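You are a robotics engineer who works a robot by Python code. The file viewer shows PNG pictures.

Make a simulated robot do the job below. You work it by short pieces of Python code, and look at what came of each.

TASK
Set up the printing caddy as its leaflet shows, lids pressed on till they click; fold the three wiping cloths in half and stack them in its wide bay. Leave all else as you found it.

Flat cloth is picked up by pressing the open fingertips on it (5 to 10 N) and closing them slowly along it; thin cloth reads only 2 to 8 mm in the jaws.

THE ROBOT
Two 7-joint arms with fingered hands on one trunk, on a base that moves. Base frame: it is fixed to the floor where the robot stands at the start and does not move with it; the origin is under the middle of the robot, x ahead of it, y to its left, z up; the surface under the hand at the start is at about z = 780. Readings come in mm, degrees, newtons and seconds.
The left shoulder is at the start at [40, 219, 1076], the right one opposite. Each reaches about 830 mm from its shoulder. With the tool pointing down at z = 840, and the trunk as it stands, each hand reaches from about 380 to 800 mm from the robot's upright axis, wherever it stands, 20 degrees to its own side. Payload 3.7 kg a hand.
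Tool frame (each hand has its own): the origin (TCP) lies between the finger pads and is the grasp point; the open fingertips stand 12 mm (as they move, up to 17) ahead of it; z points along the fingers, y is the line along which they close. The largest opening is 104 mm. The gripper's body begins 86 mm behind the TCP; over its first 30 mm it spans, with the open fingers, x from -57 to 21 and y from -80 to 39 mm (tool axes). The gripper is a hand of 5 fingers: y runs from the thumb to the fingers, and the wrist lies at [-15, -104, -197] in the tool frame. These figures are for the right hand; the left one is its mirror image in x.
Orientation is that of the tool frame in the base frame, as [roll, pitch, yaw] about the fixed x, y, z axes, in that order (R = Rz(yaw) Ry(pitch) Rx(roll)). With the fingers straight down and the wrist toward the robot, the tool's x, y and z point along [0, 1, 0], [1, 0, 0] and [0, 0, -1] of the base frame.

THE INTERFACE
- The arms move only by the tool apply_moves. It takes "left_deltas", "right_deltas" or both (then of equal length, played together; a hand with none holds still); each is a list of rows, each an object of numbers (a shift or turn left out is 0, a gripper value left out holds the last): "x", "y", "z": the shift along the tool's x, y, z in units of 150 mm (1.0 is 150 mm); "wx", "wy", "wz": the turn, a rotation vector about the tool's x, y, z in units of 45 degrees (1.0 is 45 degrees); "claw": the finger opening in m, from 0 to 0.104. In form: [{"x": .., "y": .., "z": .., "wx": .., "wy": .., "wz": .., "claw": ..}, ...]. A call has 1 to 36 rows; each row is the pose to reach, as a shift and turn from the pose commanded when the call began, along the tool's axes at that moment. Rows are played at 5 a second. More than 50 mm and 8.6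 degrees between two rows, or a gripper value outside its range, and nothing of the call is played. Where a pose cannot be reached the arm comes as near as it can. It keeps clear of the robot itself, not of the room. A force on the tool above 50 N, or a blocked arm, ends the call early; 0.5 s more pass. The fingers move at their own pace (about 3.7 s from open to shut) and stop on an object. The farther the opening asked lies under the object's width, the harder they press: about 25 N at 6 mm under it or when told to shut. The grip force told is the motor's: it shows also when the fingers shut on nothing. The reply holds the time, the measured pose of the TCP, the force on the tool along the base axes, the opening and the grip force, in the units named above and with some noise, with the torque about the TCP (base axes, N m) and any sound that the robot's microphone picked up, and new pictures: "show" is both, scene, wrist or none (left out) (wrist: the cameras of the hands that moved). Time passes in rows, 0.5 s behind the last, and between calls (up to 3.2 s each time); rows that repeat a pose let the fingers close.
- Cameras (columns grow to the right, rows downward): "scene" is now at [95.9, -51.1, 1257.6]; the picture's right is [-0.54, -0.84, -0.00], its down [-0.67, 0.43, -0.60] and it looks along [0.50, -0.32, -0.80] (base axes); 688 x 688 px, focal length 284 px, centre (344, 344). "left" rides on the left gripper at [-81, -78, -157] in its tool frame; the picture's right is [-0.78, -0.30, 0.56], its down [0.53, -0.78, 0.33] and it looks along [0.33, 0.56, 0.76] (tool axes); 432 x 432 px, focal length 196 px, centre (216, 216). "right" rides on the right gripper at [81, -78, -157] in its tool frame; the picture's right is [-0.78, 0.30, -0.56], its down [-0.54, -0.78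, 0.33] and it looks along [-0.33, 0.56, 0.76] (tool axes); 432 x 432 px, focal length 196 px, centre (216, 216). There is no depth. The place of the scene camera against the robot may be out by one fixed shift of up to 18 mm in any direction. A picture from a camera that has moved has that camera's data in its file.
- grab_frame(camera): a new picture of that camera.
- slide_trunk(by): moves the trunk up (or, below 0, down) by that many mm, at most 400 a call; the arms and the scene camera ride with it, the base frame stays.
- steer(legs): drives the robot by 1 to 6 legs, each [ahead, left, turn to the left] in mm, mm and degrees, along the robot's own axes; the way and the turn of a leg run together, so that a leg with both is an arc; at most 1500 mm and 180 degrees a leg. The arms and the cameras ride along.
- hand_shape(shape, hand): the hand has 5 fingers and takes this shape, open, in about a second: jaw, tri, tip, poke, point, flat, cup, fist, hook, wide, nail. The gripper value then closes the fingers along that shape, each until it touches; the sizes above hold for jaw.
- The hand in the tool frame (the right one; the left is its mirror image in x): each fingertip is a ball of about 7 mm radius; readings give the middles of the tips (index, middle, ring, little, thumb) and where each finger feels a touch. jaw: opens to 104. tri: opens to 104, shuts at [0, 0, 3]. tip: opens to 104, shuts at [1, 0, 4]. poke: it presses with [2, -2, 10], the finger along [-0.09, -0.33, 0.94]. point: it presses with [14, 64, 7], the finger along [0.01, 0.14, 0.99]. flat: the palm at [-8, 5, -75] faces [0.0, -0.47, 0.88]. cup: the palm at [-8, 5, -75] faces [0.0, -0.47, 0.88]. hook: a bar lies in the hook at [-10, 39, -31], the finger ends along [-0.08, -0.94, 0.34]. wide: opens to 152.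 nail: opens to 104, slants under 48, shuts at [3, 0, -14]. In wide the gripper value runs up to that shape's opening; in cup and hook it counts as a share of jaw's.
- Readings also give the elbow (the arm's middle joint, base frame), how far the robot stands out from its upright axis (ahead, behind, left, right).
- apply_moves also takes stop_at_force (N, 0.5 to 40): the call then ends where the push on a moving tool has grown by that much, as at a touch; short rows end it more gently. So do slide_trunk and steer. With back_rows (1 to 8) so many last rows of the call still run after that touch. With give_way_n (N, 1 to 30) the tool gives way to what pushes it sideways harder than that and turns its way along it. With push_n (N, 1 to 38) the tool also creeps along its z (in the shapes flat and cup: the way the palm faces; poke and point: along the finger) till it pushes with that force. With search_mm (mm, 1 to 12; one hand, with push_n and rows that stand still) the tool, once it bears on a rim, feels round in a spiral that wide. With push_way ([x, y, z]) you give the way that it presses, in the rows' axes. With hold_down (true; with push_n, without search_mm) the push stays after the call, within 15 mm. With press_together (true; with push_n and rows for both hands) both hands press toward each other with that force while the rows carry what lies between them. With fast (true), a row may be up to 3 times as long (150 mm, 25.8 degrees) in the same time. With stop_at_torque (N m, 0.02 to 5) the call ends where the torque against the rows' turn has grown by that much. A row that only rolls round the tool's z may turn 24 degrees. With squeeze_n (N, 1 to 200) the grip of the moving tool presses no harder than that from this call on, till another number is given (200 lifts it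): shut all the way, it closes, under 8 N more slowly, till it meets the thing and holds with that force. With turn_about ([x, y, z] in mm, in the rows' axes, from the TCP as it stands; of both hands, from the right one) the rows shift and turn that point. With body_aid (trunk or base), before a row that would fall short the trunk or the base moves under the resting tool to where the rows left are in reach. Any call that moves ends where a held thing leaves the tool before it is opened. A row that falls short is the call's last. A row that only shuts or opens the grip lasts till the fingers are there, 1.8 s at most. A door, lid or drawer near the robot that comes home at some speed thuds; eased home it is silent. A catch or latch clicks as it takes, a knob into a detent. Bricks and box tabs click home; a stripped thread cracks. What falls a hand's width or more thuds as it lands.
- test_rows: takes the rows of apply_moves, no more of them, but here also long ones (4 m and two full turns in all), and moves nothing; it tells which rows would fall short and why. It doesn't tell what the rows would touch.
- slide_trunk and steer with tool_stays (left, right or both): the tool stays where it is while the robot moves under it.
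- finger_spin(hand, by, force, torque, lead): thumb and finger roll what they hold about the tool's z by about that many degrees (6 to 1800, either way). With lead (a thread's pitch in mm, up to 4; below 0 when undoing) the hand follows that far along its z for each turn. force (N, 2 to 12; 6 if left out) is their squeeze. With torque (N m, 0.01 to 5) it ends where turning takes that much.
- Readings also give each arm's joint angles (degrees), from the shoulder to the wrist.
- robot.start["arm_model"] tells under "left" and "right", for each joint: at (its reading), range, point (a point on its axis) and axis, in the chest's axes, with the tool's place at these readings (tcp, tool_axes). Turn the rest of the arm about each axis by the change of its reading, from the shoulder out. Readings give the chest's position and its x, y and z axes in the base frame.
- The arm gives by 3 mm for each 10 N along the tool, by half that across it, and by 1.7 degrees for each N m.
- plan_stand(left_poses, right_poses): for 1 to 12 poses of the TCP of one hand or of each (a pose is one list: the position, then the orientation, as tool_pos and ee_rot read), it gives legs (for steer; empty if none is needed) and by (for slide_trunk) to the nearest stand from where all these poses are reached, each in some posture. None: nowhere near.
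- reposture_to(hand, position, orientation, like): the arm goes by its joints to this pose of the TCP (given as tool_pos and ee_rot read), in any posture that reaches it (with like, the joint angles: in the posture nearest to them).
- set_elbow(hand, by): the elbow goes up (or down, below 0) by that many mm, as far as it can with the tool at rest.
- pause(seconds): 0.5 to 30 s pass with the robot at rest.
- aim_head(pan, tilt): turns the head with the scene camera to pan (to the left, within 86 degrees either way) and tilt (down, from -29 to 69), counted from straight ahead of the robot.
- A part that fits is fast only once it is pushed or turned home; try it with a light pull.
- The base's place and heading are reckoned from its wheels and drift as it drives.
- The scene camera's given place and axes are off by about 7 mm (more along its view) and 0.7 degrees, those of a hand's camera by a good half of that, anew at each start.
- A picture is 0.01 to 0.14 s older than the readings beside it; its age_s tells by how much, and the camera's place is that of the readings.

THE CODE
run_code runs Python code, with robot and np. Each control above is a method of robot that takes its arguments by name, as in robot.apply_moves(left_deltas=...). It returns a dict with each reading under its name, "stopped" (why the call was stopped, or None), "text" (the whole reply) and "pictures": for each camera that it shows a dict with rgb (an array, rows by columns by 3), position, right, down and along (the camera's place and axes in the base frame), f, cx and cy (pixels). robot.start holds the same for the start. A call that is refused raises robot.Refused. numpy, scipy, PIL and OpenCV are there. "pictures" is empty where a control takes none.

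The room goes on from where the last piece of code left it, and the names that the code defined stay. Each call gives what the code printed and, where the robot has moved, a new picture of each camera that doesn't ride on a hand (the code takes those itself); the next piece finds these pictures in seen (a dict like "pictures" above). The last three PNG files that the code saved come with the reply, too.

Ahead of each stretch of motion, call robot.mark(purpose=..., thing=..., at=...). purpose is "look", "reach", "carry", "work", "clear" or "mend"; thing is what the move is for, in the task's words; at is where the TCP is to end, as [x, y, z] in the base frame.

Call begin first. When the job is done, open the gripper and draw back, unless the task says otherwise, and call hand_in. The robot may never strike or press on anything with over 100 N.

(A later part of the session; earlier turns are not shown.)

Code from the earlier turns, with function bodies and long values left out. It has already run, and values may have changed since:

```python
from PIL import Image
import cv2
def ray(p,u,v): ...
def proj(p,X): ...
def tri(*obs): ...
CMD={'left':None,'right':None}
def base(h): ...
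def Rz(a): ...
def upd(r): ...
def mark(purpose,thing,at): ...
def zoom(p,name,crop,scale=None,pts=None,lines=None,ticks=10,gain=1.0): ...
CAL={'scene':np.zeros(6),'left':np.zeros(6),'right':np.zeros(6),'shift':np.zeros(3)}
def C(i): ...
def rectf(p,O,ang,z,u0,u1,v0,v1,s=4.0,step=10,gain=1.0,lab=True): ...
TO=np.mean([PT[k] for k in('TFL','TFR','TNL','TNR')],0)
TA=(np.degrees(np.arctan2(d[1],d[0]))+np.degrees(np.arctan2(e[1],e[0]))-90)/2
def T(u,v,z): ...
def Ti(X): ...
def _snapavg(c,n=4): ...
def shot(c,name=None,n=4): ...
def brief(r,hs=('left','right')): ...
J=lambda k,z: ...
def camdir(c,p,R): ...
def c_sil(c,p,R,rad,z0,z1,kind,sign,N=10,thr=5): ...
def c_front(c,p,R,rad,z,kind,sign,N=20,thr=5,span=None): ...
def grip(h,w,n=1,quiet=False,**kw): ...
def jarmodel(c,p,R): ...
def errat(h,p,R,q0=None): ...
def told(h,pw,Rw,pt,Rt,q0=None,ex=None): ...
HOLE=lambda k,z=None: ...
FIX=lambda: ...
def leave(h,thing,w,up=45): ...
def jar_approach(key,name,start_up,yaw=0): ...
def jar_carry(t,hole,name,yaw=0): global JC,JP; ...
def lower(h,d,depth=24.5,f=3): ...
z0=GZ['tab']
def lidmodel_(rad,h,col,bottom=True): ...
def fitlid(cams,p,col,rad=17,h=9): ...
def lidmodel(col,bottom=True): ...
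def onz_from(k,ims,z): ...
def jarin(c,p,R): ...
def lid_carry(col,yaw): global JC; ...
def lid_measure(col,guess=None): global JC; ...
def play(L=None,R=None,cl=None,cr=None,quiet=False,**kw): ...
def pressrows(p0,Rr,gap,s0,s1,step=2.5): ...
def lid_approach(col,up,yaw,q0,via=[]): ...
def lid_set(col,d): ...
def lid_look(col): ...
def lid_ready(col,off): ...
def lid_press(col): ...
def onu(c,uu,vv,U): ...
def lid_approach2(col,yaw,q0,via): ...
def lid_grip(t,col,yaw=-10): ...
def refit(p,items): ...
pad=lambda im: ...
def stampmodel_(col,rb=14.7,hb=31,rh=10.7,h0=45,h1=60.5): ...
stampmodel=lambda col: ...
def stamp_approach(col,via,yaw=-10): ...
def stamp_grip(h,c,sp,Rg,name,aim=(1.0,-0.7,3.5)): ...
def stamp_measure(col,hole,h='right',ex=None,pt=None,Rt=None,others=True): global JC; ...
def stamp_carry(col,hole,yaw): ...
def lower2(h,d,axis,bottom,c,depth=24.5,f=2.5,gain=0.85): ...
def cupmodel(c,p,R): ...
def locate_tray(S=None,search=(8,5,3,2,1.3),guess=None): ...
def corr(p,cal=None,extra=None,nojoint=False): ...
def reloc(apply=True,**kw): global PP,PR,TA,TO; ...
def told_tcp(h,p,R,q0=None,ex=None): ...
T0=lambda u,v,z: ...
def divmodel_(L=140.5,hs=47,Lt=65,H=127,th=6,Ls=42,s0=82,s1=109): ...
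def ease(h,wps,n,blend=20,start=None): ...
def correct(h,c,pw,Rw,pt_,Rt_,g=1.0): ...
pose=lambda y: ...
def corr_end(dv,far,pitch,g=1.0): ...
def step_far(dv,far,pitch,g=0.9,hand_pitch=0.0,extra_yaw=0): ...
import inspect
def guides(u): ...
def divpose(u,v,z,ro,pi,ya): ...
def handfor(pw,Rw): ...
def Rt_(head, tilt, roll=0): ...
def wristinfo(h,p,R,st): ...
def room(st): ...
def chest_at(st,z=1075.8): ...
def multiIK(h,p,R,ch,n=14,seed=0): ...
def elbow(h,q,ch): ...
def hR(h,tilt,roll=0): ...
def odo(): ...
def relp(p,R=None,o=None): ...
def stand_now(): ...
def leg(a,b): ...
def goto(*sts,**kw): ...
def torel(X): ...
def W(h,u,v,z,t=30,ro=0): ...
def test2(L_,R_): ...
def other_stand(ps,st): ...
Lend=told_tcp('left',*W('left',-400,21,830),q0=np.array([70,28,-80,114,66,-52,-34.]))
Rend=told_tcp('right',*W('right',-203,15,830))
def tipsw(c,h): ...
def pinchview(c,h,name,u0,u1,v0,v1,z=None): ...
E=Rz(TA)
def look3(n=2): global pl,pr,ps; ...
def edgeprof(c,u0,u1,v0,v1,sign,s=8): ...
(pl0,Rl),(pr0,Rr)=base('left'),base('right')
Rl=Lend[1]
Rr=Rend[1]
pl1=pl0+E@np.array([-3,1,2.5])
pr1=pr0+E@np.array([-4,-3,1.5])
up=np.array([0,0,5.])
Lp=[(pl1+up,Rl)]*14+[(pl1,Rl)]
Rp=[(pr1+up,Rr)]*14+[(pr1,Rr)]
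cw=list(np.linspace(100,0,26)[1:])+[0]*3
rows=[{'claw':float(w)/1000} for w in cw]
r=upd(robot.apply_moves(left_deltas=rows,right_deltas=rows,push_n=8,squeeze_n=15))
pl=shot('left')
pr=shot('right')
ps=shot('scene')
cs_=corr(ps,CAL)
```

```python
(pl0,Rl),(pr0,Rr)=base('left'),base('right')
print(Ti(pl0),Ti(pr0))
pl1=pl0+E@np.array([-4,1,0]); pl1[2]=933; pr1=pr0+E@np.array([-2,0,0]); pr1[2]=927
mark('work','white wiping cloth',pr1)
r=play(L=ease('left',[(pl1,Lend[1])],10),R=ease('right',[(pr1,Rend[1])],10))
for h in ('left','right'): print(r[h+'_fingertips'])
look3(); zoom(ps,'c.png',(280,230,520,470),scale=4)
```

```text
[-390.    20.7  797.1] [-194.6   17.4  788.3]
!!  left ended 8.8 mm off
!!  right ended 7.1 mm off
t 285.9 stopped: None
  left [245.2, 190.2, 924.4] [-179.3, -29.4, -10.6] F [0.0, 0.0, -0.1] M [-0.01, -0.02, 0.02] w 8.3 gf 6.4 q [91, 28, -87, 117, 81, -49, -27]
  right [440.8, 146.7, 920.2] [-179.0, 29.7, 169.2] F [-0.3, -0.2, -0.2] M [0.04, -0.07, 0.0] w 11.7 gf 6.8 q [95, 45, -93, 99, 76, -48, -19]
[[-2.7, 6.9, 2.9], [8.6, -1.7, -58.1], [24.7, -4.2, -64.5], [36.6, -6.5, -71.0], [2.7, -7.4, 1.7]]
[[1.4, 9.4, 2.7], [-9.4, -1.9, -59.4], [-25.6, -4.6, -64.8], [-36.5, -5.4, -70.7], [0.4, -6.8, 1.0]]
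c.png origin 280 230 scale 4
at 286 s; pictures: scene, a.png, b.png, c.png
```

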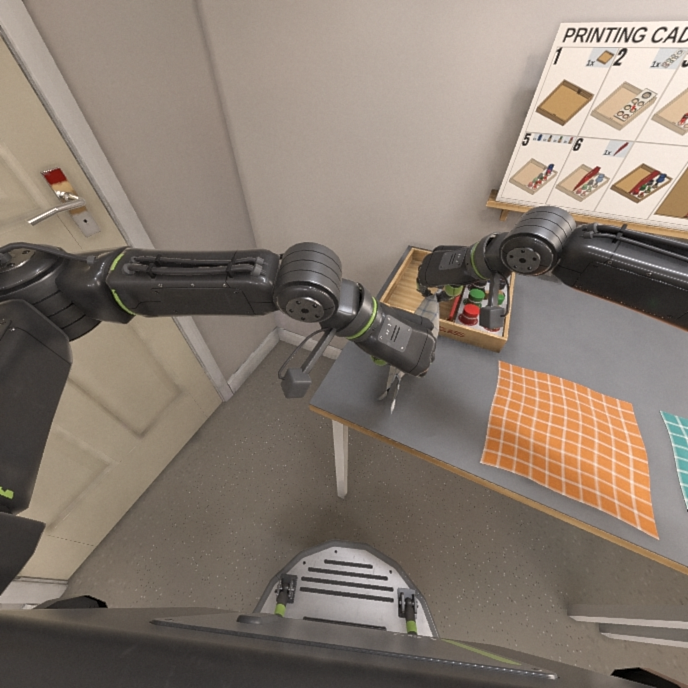

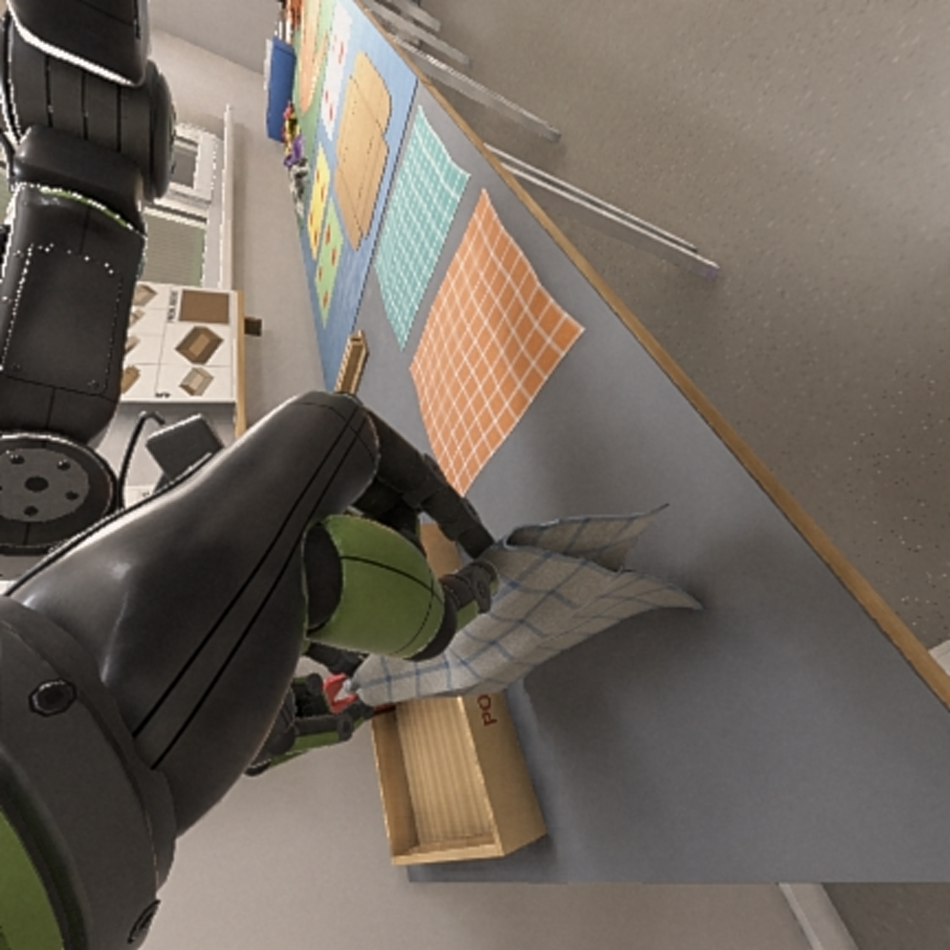

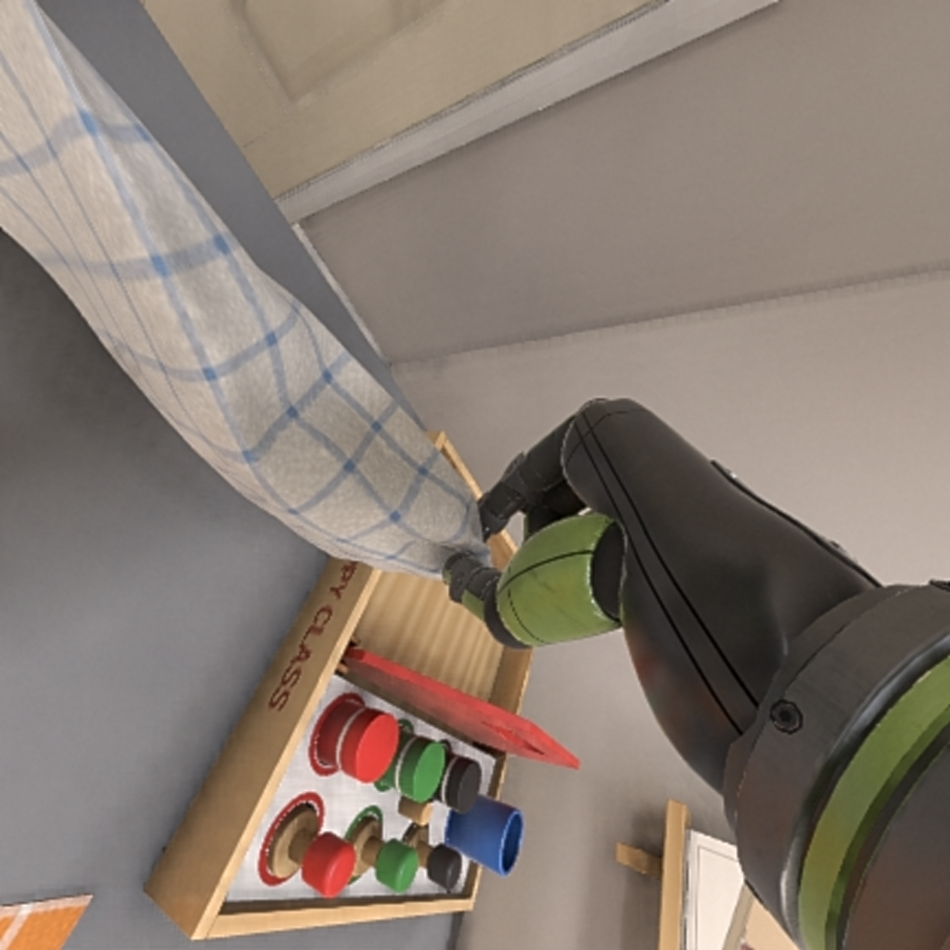

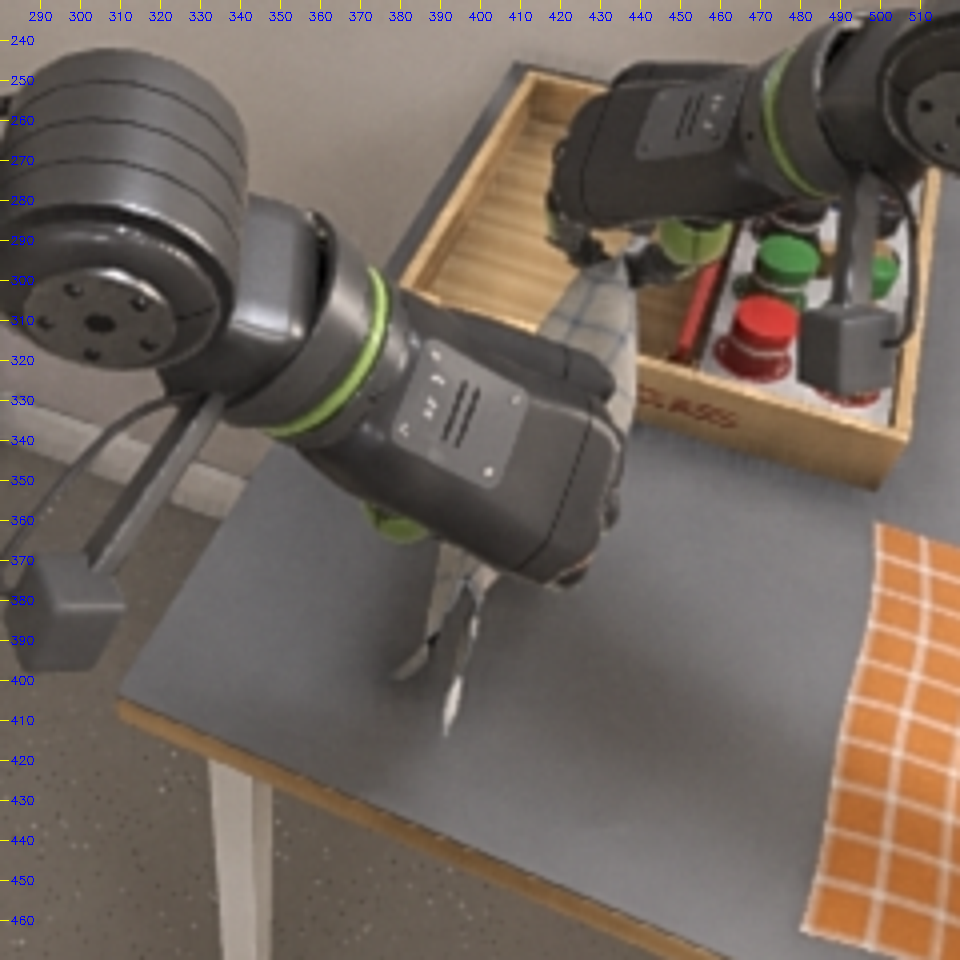

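```python
pl=shot('left'); pr=shot('right'); ps=shot('scene')
cl_=corr(pl,CAL); cr_=corr(pr,CAL); cs_=corr(ps,CAL)
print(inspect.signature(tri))
zoom(pl,'a.png',(140,200,340,340),scale=6.5,gain=1.6); zoom(pr,'b.png',(0,0,250,290),scale=3.5,gain=1.2)
print('tcp',Ti(cl_['tp']),Ti(cr_['tp']))
def onv(c,uv,v):
    a=Ti(c['position']); d=Rz(-TA)@ray(c,*uv); return a+d*(v-a[1])/d[1]
def tri2(*obs):
    A=np.zeros((3,3)); b=np.zeros(3)
    for c,uv in obs:
        d=ray(c,*uv); d=d/np.linalg.norm(d); M=np.eye(3)-np.outer(d,d); A+=M; b+=M@c['position']
    X=np.linalg.solve(A,b); return np.round(Ti(X),1),[np.round(np.linalg.norm(proj(c,X)-uv),1) for c,uv in obs]
print('near right layer',tri2((cl_,(303.6,229)),(cs_,(391.3,414))))
print('near left layer',tri2((cl_,(319,276)),(cs_,(377.5,400))))
print('far left',[onv(cl_,(229.5,313),v) for v in (20,30,40)])
print('far right',[onv(cr_,(160,256),v) for v in (0,10,20)])
```

```text
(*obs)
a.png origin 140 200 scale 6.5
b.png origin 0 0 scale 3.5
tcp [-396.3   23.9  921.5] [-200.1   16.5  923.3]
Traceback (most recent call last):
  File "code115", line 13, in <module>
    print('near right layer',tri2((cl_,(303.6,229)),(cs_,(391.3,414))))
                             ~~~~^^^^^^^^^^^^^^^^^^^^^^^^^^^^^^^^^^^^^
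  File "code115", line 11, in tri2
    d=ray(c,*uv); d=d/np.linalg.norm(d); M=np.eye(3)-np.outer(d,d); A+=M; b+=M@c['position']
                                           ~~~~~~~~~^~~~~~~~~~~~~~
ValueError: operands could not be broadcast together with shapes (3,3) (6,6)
at 286 s; pictures: a.png, b.png
```

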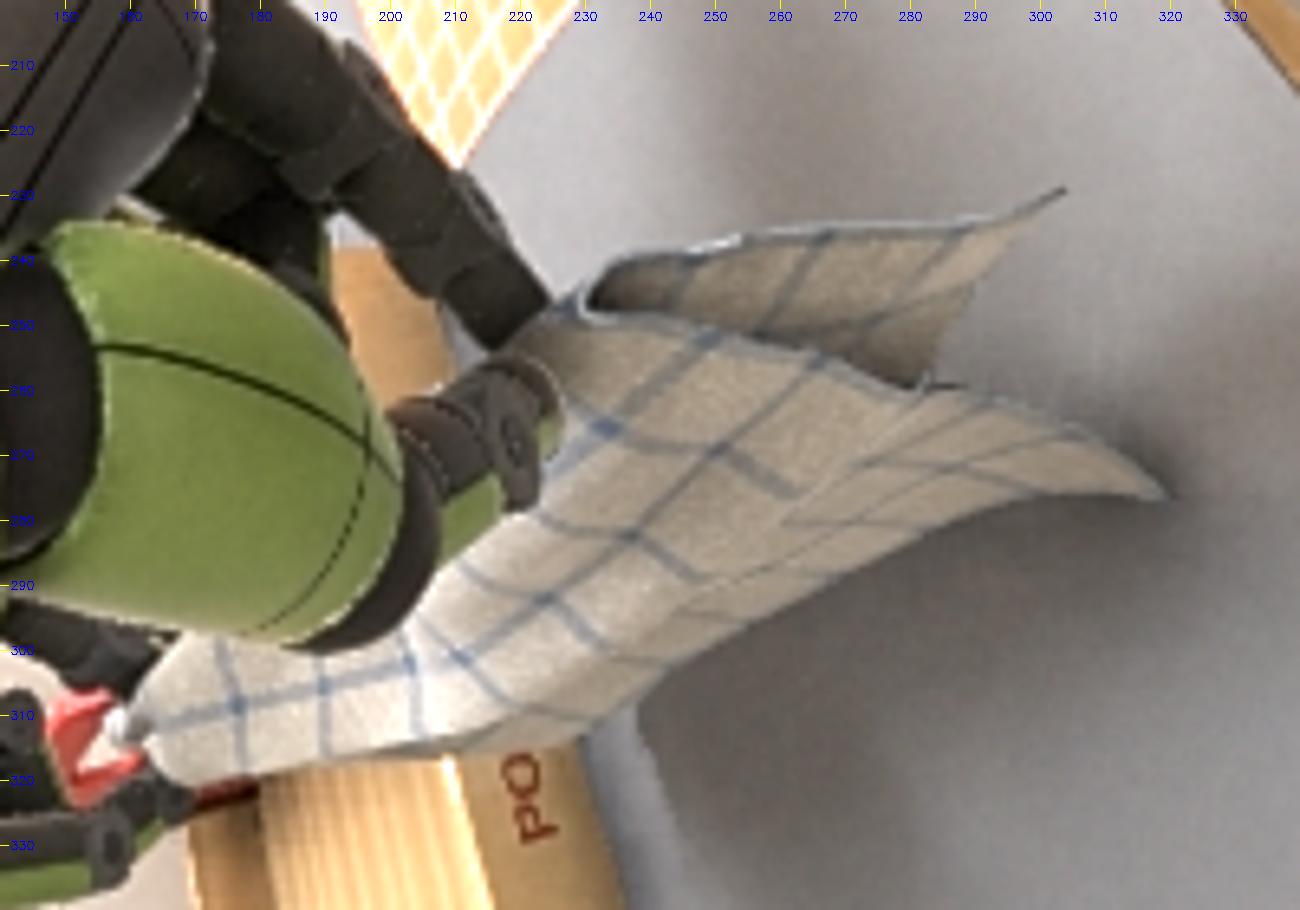

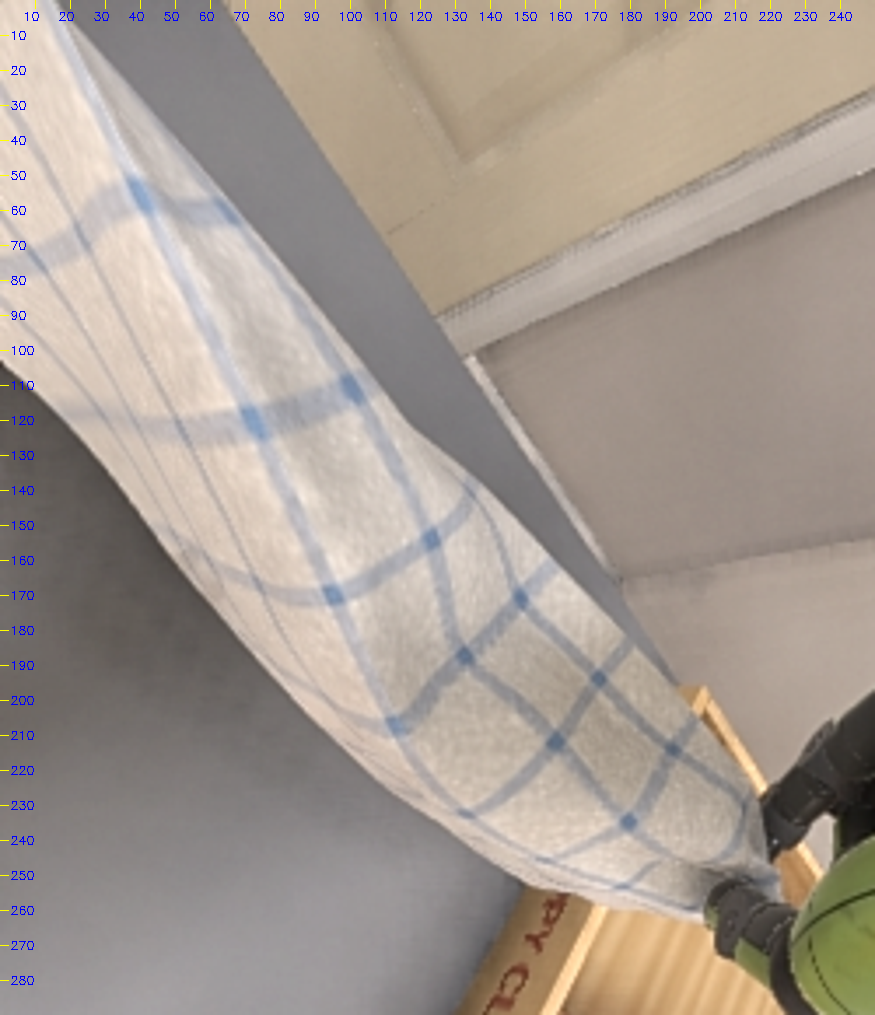

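```python
def onv(c,uv,v):
    a=Ti(c['position']); d=Rz(-TA)@ray(c,*uv)[1]; return a+d*(v-a[1])/d[1]
def tri2(*obs):
    A=np.zeros((3,3)); b=np.zeros(3)
    for c,uv in obs:
        d=ray(c,*uv)[1]; d=d/np.linalg.norm(d); M=np.eye(3)-np.outer(d,d); A+=M; b+=M@c['position']
    X=np.linalg.solve(A,b); return np.round(Ti(X),1),[np.round(np.linalg.norm(proj(c,X)-uv),1) for c,uv in obs]
print('near right layer',tri2((cl_,(303.6,229)),(cs_,(391.3,414))))
print('near left layer',tri2((cl_,(319,276)),(cs_,(377.5,400))))
print('far left',[onv(cl_,(229.5,313),v) for v in (20,30,40)])
print('far right',[onv(cr_,(160,256),v) for v in (0,10,20)])
print(Ti(cl_['position']),Ti(cr_['position']))
def sideview(c,v,u0,u1,za,zb_,s=3.5,gain=1.3,flip=False):
    H=int((zb_-za)*s);W=int((u1-u0)*s)
    zs=zb_-(np.arange(H)+.5)/s; us=u0+(np.arange(W)+.5)/s
    X=T(0,v,0)+us[None,:,None]*Rz(TA)[:,0]+zs[:,None,None]*np.array([0,0,1.])
    uv=proj(c,X).astype(np.float32); im=cv2.remap(c['rgb'],uv[...,0]-.5,uv[...,1]-.5,cv2.INTER_CUBIC)
    im=np.clip(im*gain,0,255).astype(np.uint8)
    for u in range(int(np.ceil(u0/20)*20),int(u1),20): cv2.putText(im,str(u),(int((u-u0)*s)-12,14),0,0.38,(0,0,255),1)
    for z in range(int(np.ceil(za/20)*20),int(zb_),20): cv2.putText(im,str(z),(2,int((zb_-z)*s)+4),0,0.38,(0,0,255),1)
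    return im
Image.fromarray(sideview(cl_,28,-450,-150,750,950,s=4)).save('a.png'); Image.fromarray(sideview(cr_,10,-450,-150,750,950,s=4)).save('b.png')
```

```text
near right layer (array([-426.8,   18.9,  821.9]), [np.float64(0.3), np.float64(0.2)])
near left layer (array([-376.9,   59. ,  767.8]), [np.float64(0.5), np.float64(0.3)])
far left [array([-16.4,  20. , 696. ]), array([-84.6,  30. , 737.7]), array([-152.8,   40. ,  779.3])]
far right [array([-210.7,    0. ,  869.2]), array([-187.5,   10. ,  843.9]), array([-164.3,   20. ,  818.6])]
[-541.8   97.  1017. ] [-350.5  -60.2 1021.4]
at 286 s; pictures: a.png, b.png
```

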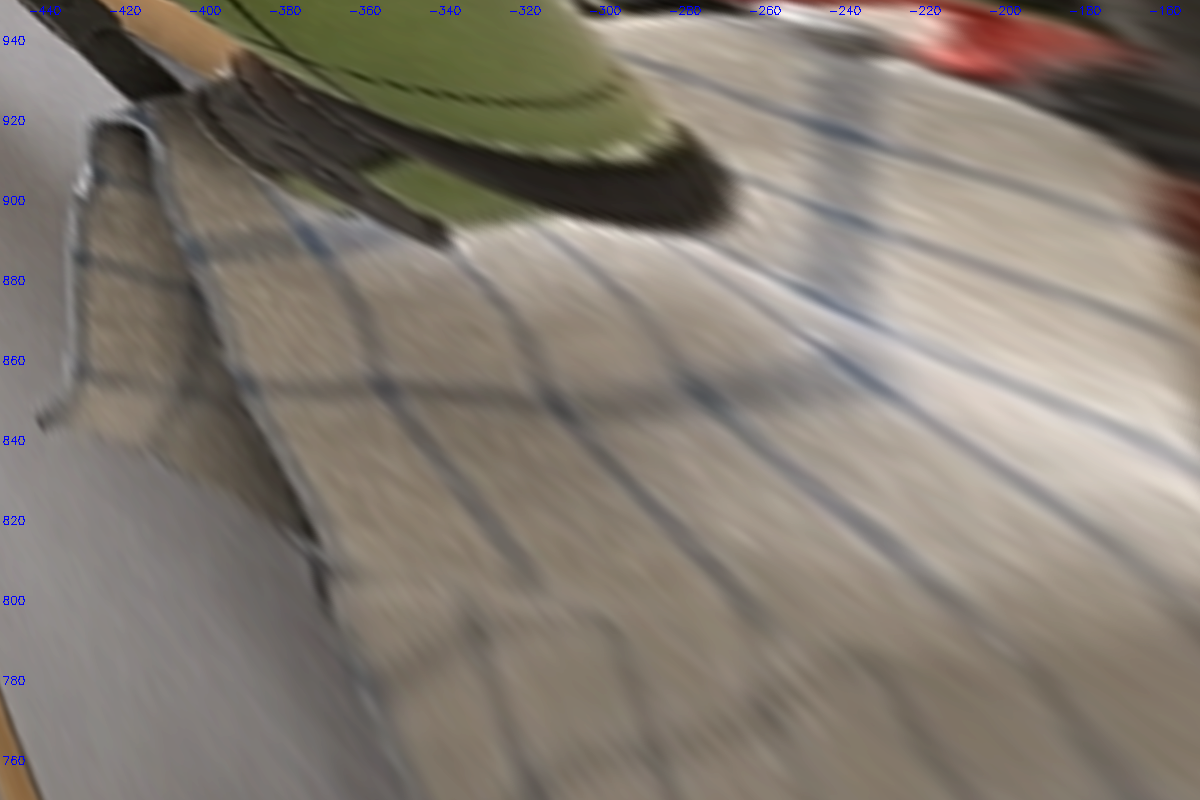

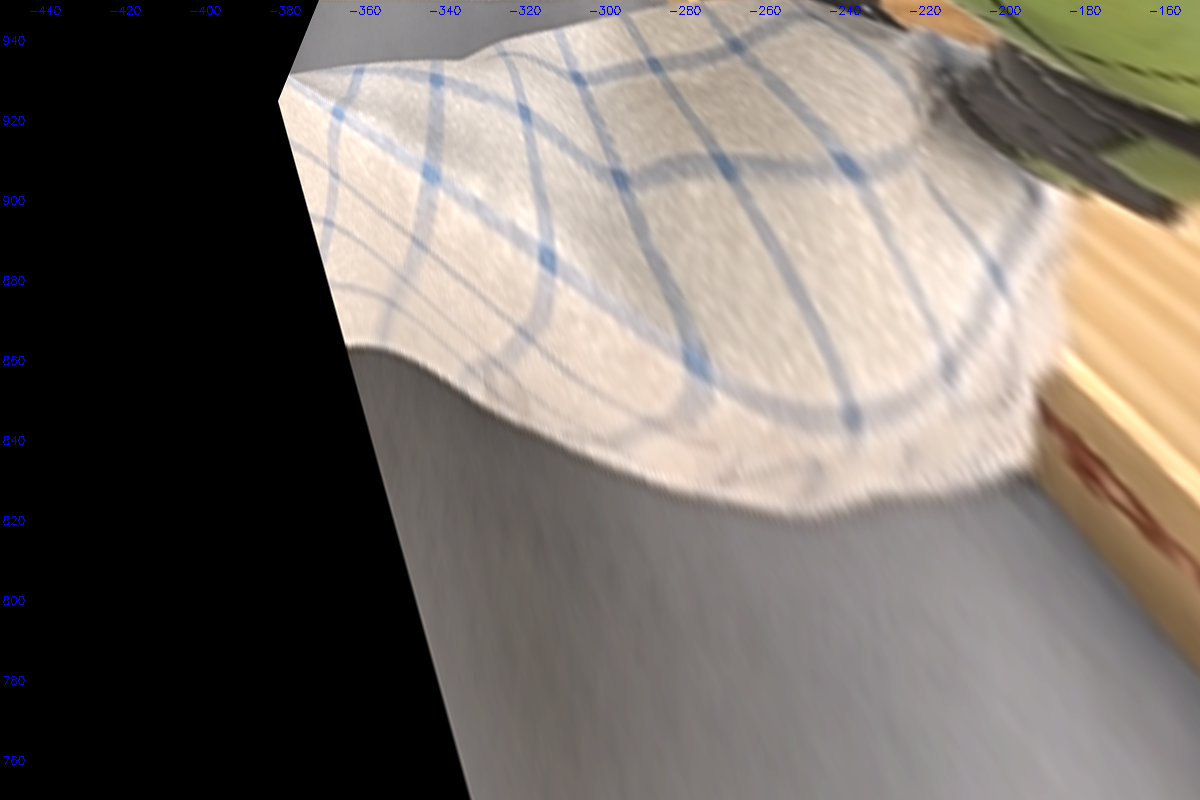

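```python
CMD['left']=CMD['right']=None
def both(dl,dr=None,n=8,blend=15,Rl=None,Rr=None,**kw):
    """shift both hands by lists of tray-frame offsets"""
    dr=dl if dr is None else dr; E=Rz(TA)
    (a,A),(b,B)=base('left'),base('right')
    Lp=ease('left',[(a+E@np.array(d,float),A if Rl is None else Rl) for d in dl],n,blend=blend); Rp=ease('right',[(b+E@np.array(d,float),B if Rr is None else Rr) for d in dr],n,blend=blend)
    return Lp,Rp
Lp,Rp=both([(0,-60,-12),(0,-118,-42),(0,-92,-68)],[(0,-55,-12),(0,-110,-42),(0,-84,-68)],n=14,blend=8)
test2(Lp,Rp)
mark('mend','white wiping cloth',Rp[-1][0])
r=play(L=Lp,R=Rp)
look3(); zoom(ps,'c.png',(300,250,540,490),scale=4)
```

```text
every row is in reach
left fingertips at the last pose, as now bent (base frame): [[227.0, 93.0, 853.0], [208.0, 105.0, 911.0], [219.0, 105.0, 926.0], [227.0, 106.0, 937.0], [233.0, 107.0, 857.0]]
right fingertips at the last pose, as now bent (base frame): [[428.0, 73.0, 849.0], [404.0, 67.0, 908.0], [415.0, 63.0, 921.0], [422.0, 61.0, 932.0], [424.0, 57.0, 851.0]]
t 289.6 stopped: None
  left [228.7, 99.3, 856.4] [-179.4, -29.4, -10.7] F [0.2, -0.2, 0.3] M [0.04, 0.03, 0.02] w 8.3 gf 7.0 q [85, 12, -93, 112, 61, -47, -11]
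  right [425.8, 63.5, 852.7] [-178.8, 29.7, 169.5] F [-0.5, -0.3, 0.4] M [0.02, -0.06, 0.01] w 11.7 gf 6.3 q [89, 58, -96, 104, 76, -39, -27]
c.png origin 300 250 scale 4
at 290 s; pictures: scene, a.png, b.png, c.png
```

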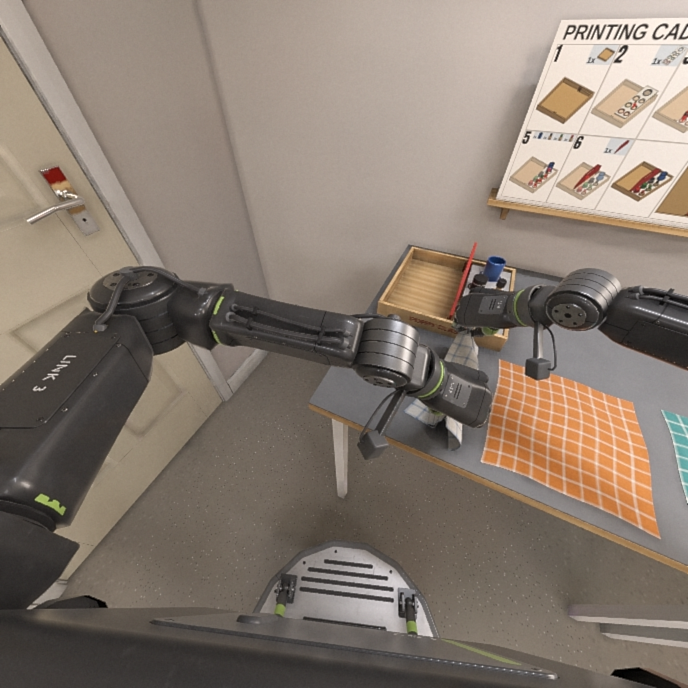

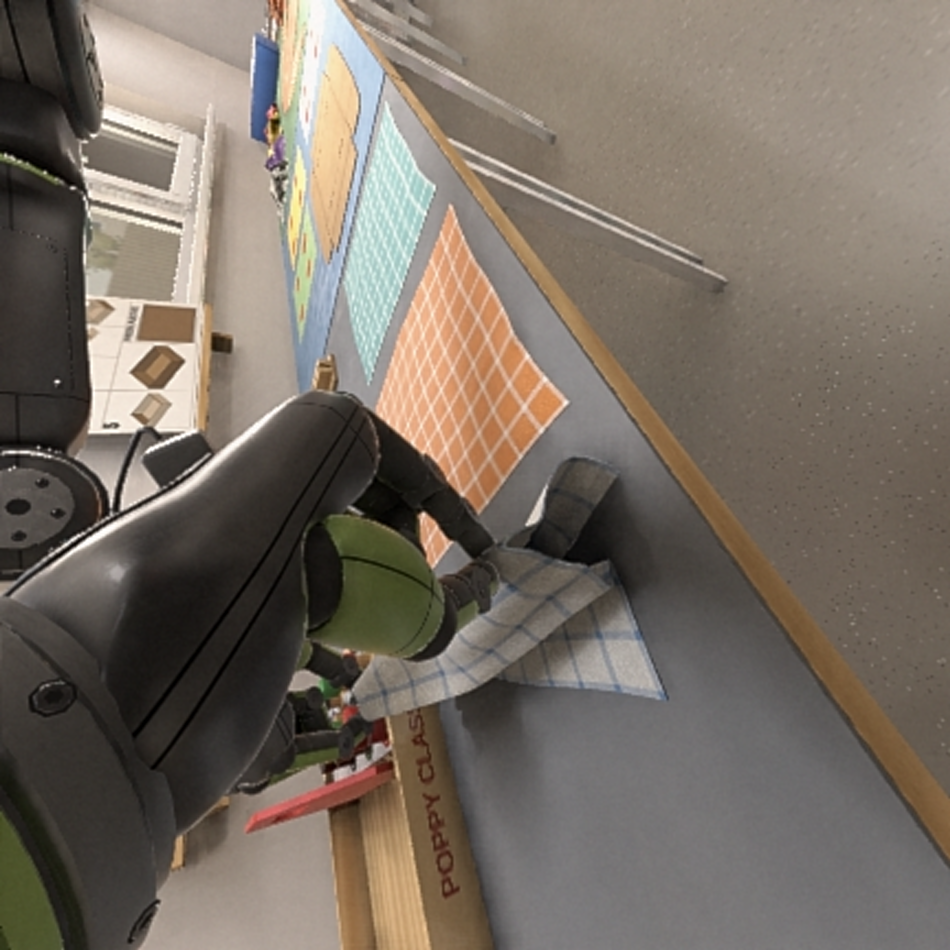

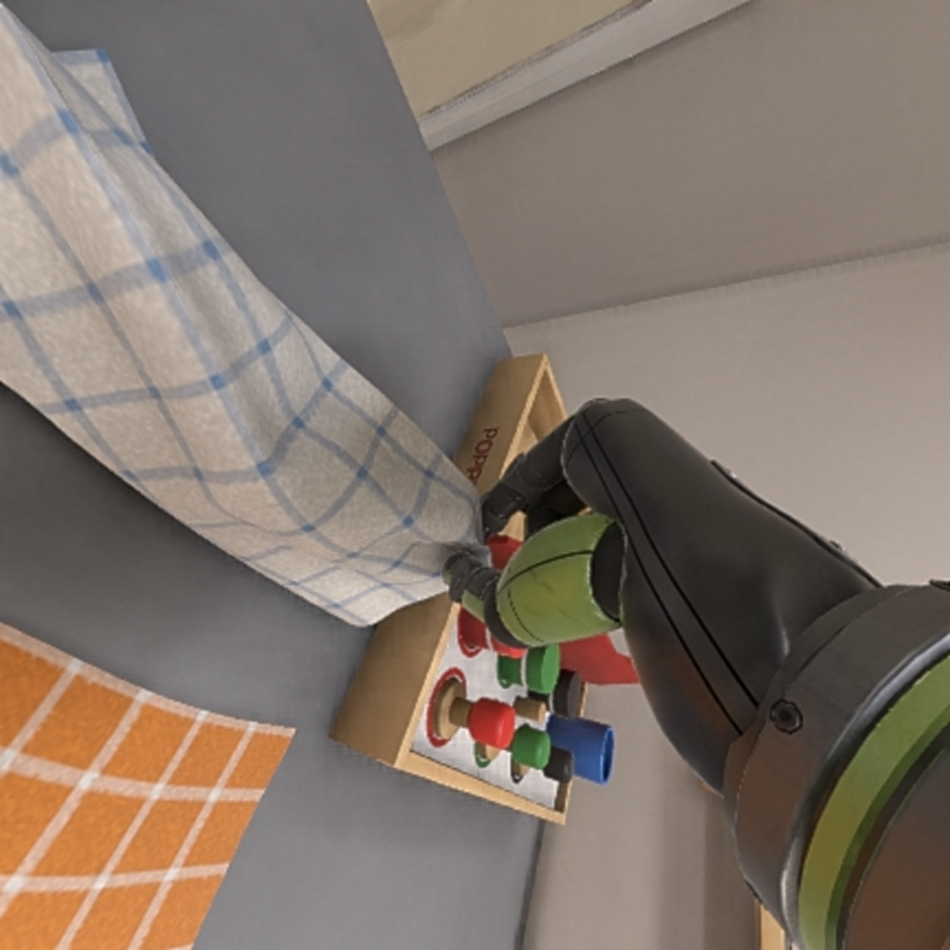

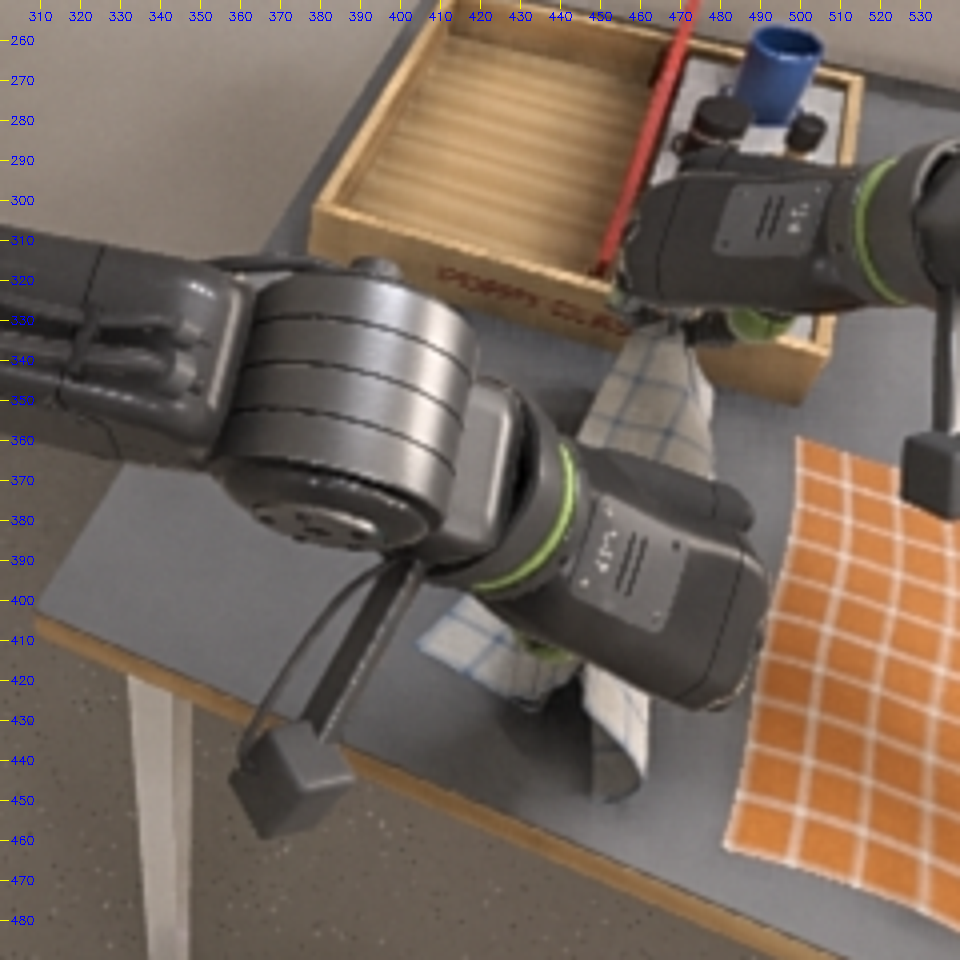

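```python
Lp,Rp=both([(0,-20,-42)],[(0,-25,-42)],n=5)
mark('mend','white wiping cloth',Rp[-1][0])
r=play(L=Lp,R=Rp,quiet=True)
r=grip('both',45,quiet=True)
Lp,Rp=both([(0,0,55),(0,70,90)],n=8,blend=25)
r=play(L=Lp,R=Rp,cl=66,cr=66)
look3()
def topviews(u0=-460,u1=-140,v0=-200,v1=190,s=2.3,z=None,name='c.png'):
    global cl_,cr_,cs_
    cl_=corr(pl,CAL); cr_=corr(pr,CAL); cs_=corr(ps,CAL)
    ims=[rectf(c,TO,TA,z0+3 if z is None else z,u0,u1,v0,v1,s=s,step=20,gain=1.15) for c in (cl_,cr_,cs_)]
    for i,im in enumerate(ims): Image.fromarray(im).save('abc'[i]+'.png')
    print('tcp',Ti(cl_['tp']),Ti(cr_['tp']))
topviews(s=3)
```

```text
t 295.5 stopped: None
  left [237.9, 149.7, 904.9] [-179.3, -29.4, -10.6] F [-0.1, -0.1, 0.4] M [0.03, 0.0, 0.04] w 66.2 gf 0.0 q [90, 21, -89, 116, 73, -48, -19]
  right [433.8, 109.0, 900.1] [-179.0, 29.7, 169.3] F [-0.4, -0.3, 0.3] M [0.03, -0.06, 0.0] w 63.4 gf 0.0 q [93, 51, -93, 102, 76, -45, -22]
tcp [-396.   -17.1  902.1] [-199.7  -21.6  903.2]
at 296 s; pictures: scene, a.png, b.png, c.png
```

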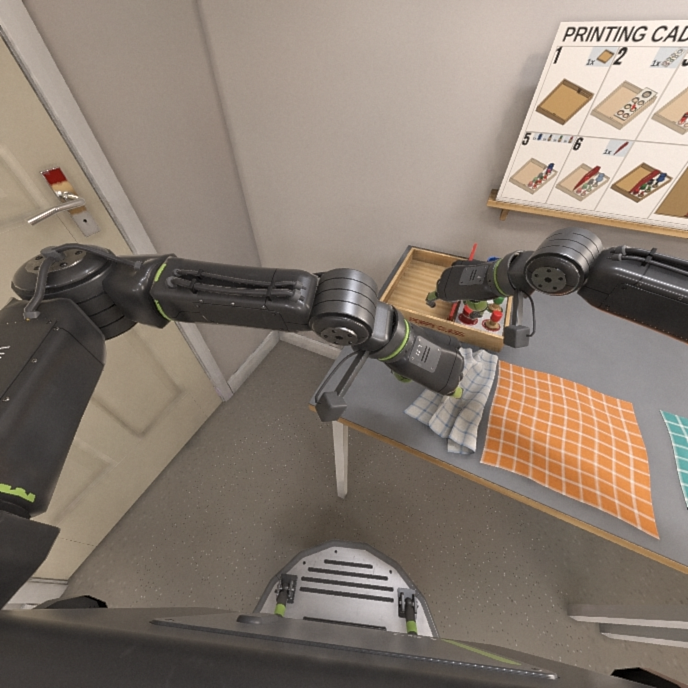

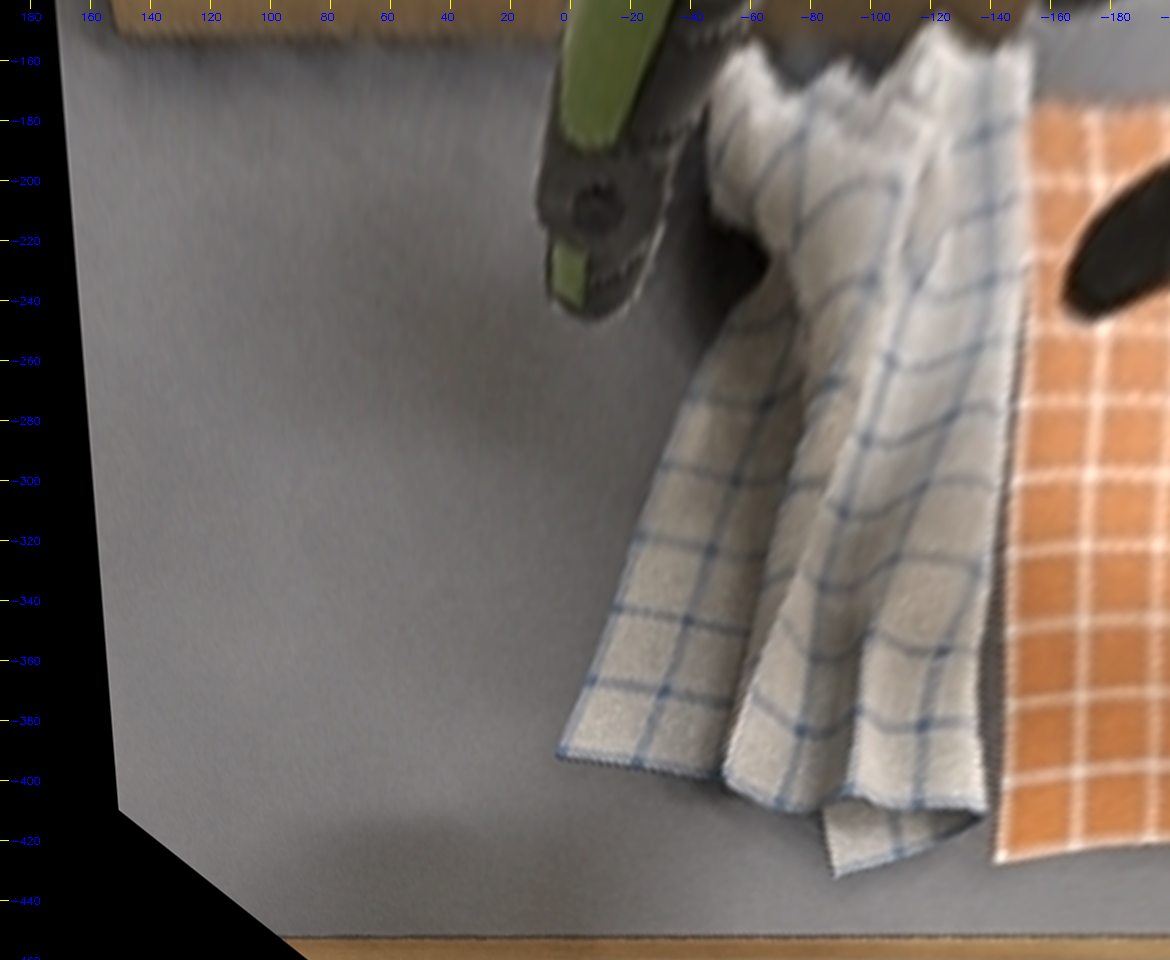

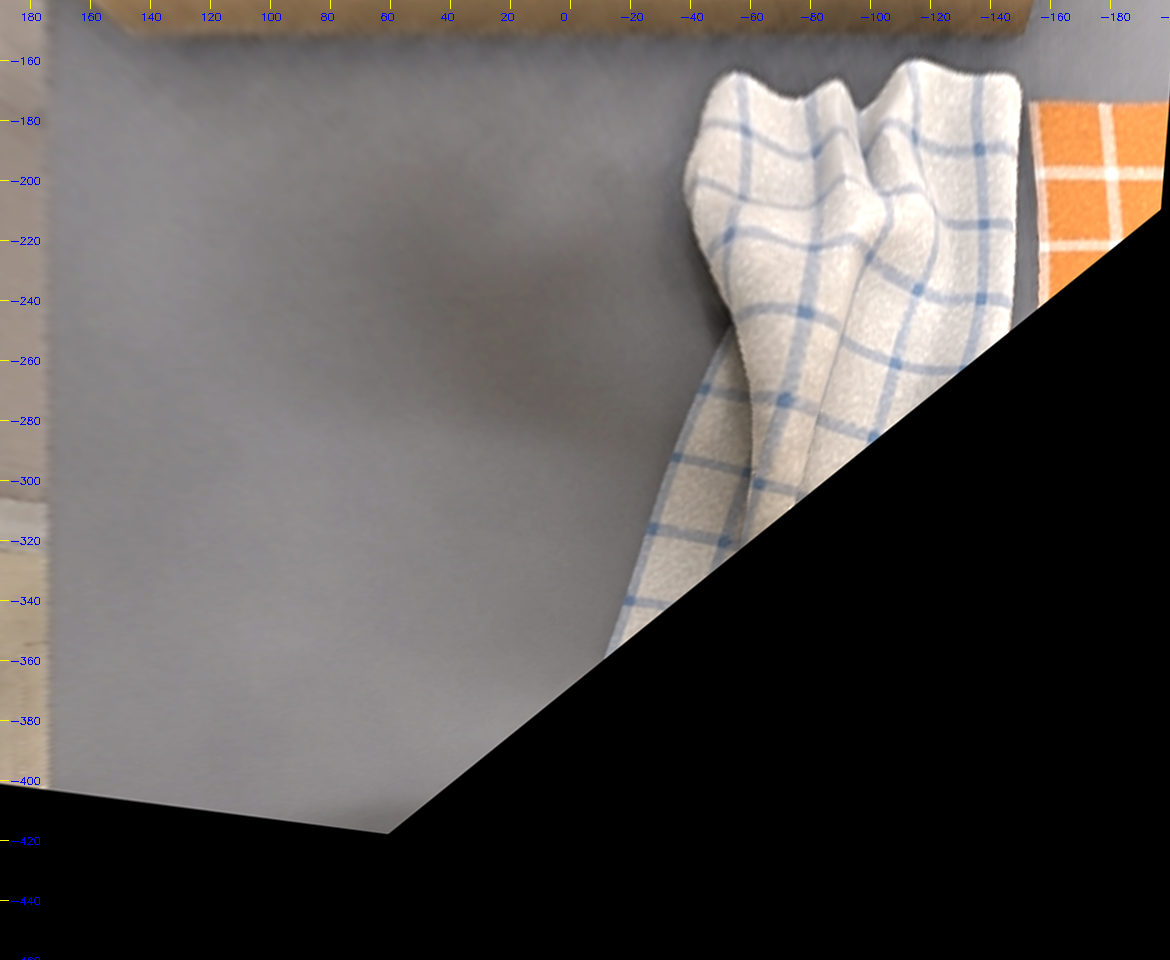

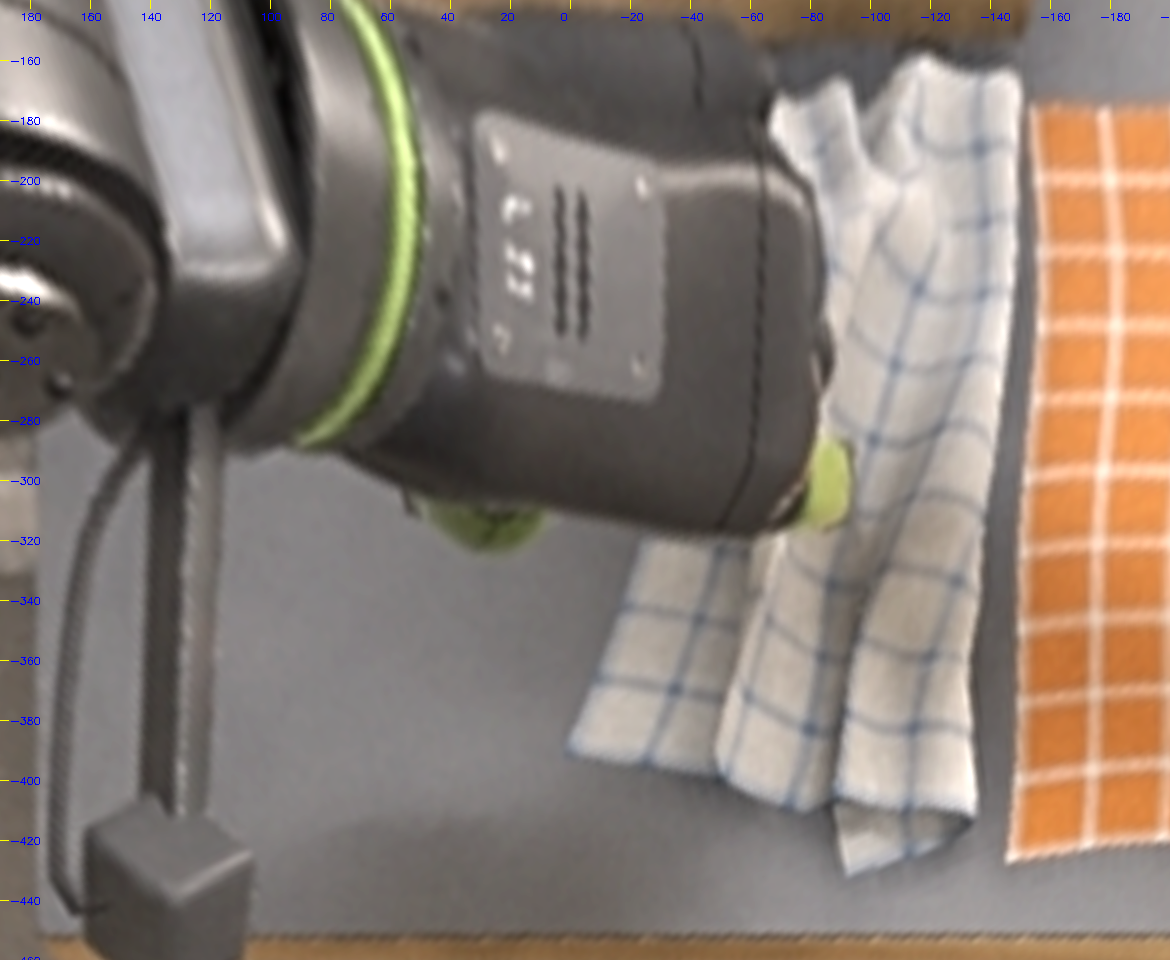

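```python
pl=shot('left'); pr=shot('right')
zoom(pl,'a.png',(170,170,340,340),scale=6,gain=1.6); zoom(pr,'b.png',(0,130,220,380),scale=4.2,gain=1.2)
```

```text
a.png origin 170 170 scale 6
b.png origin 0 130 scale 4.2
at 296 s; pictures: a.png, b.png
```

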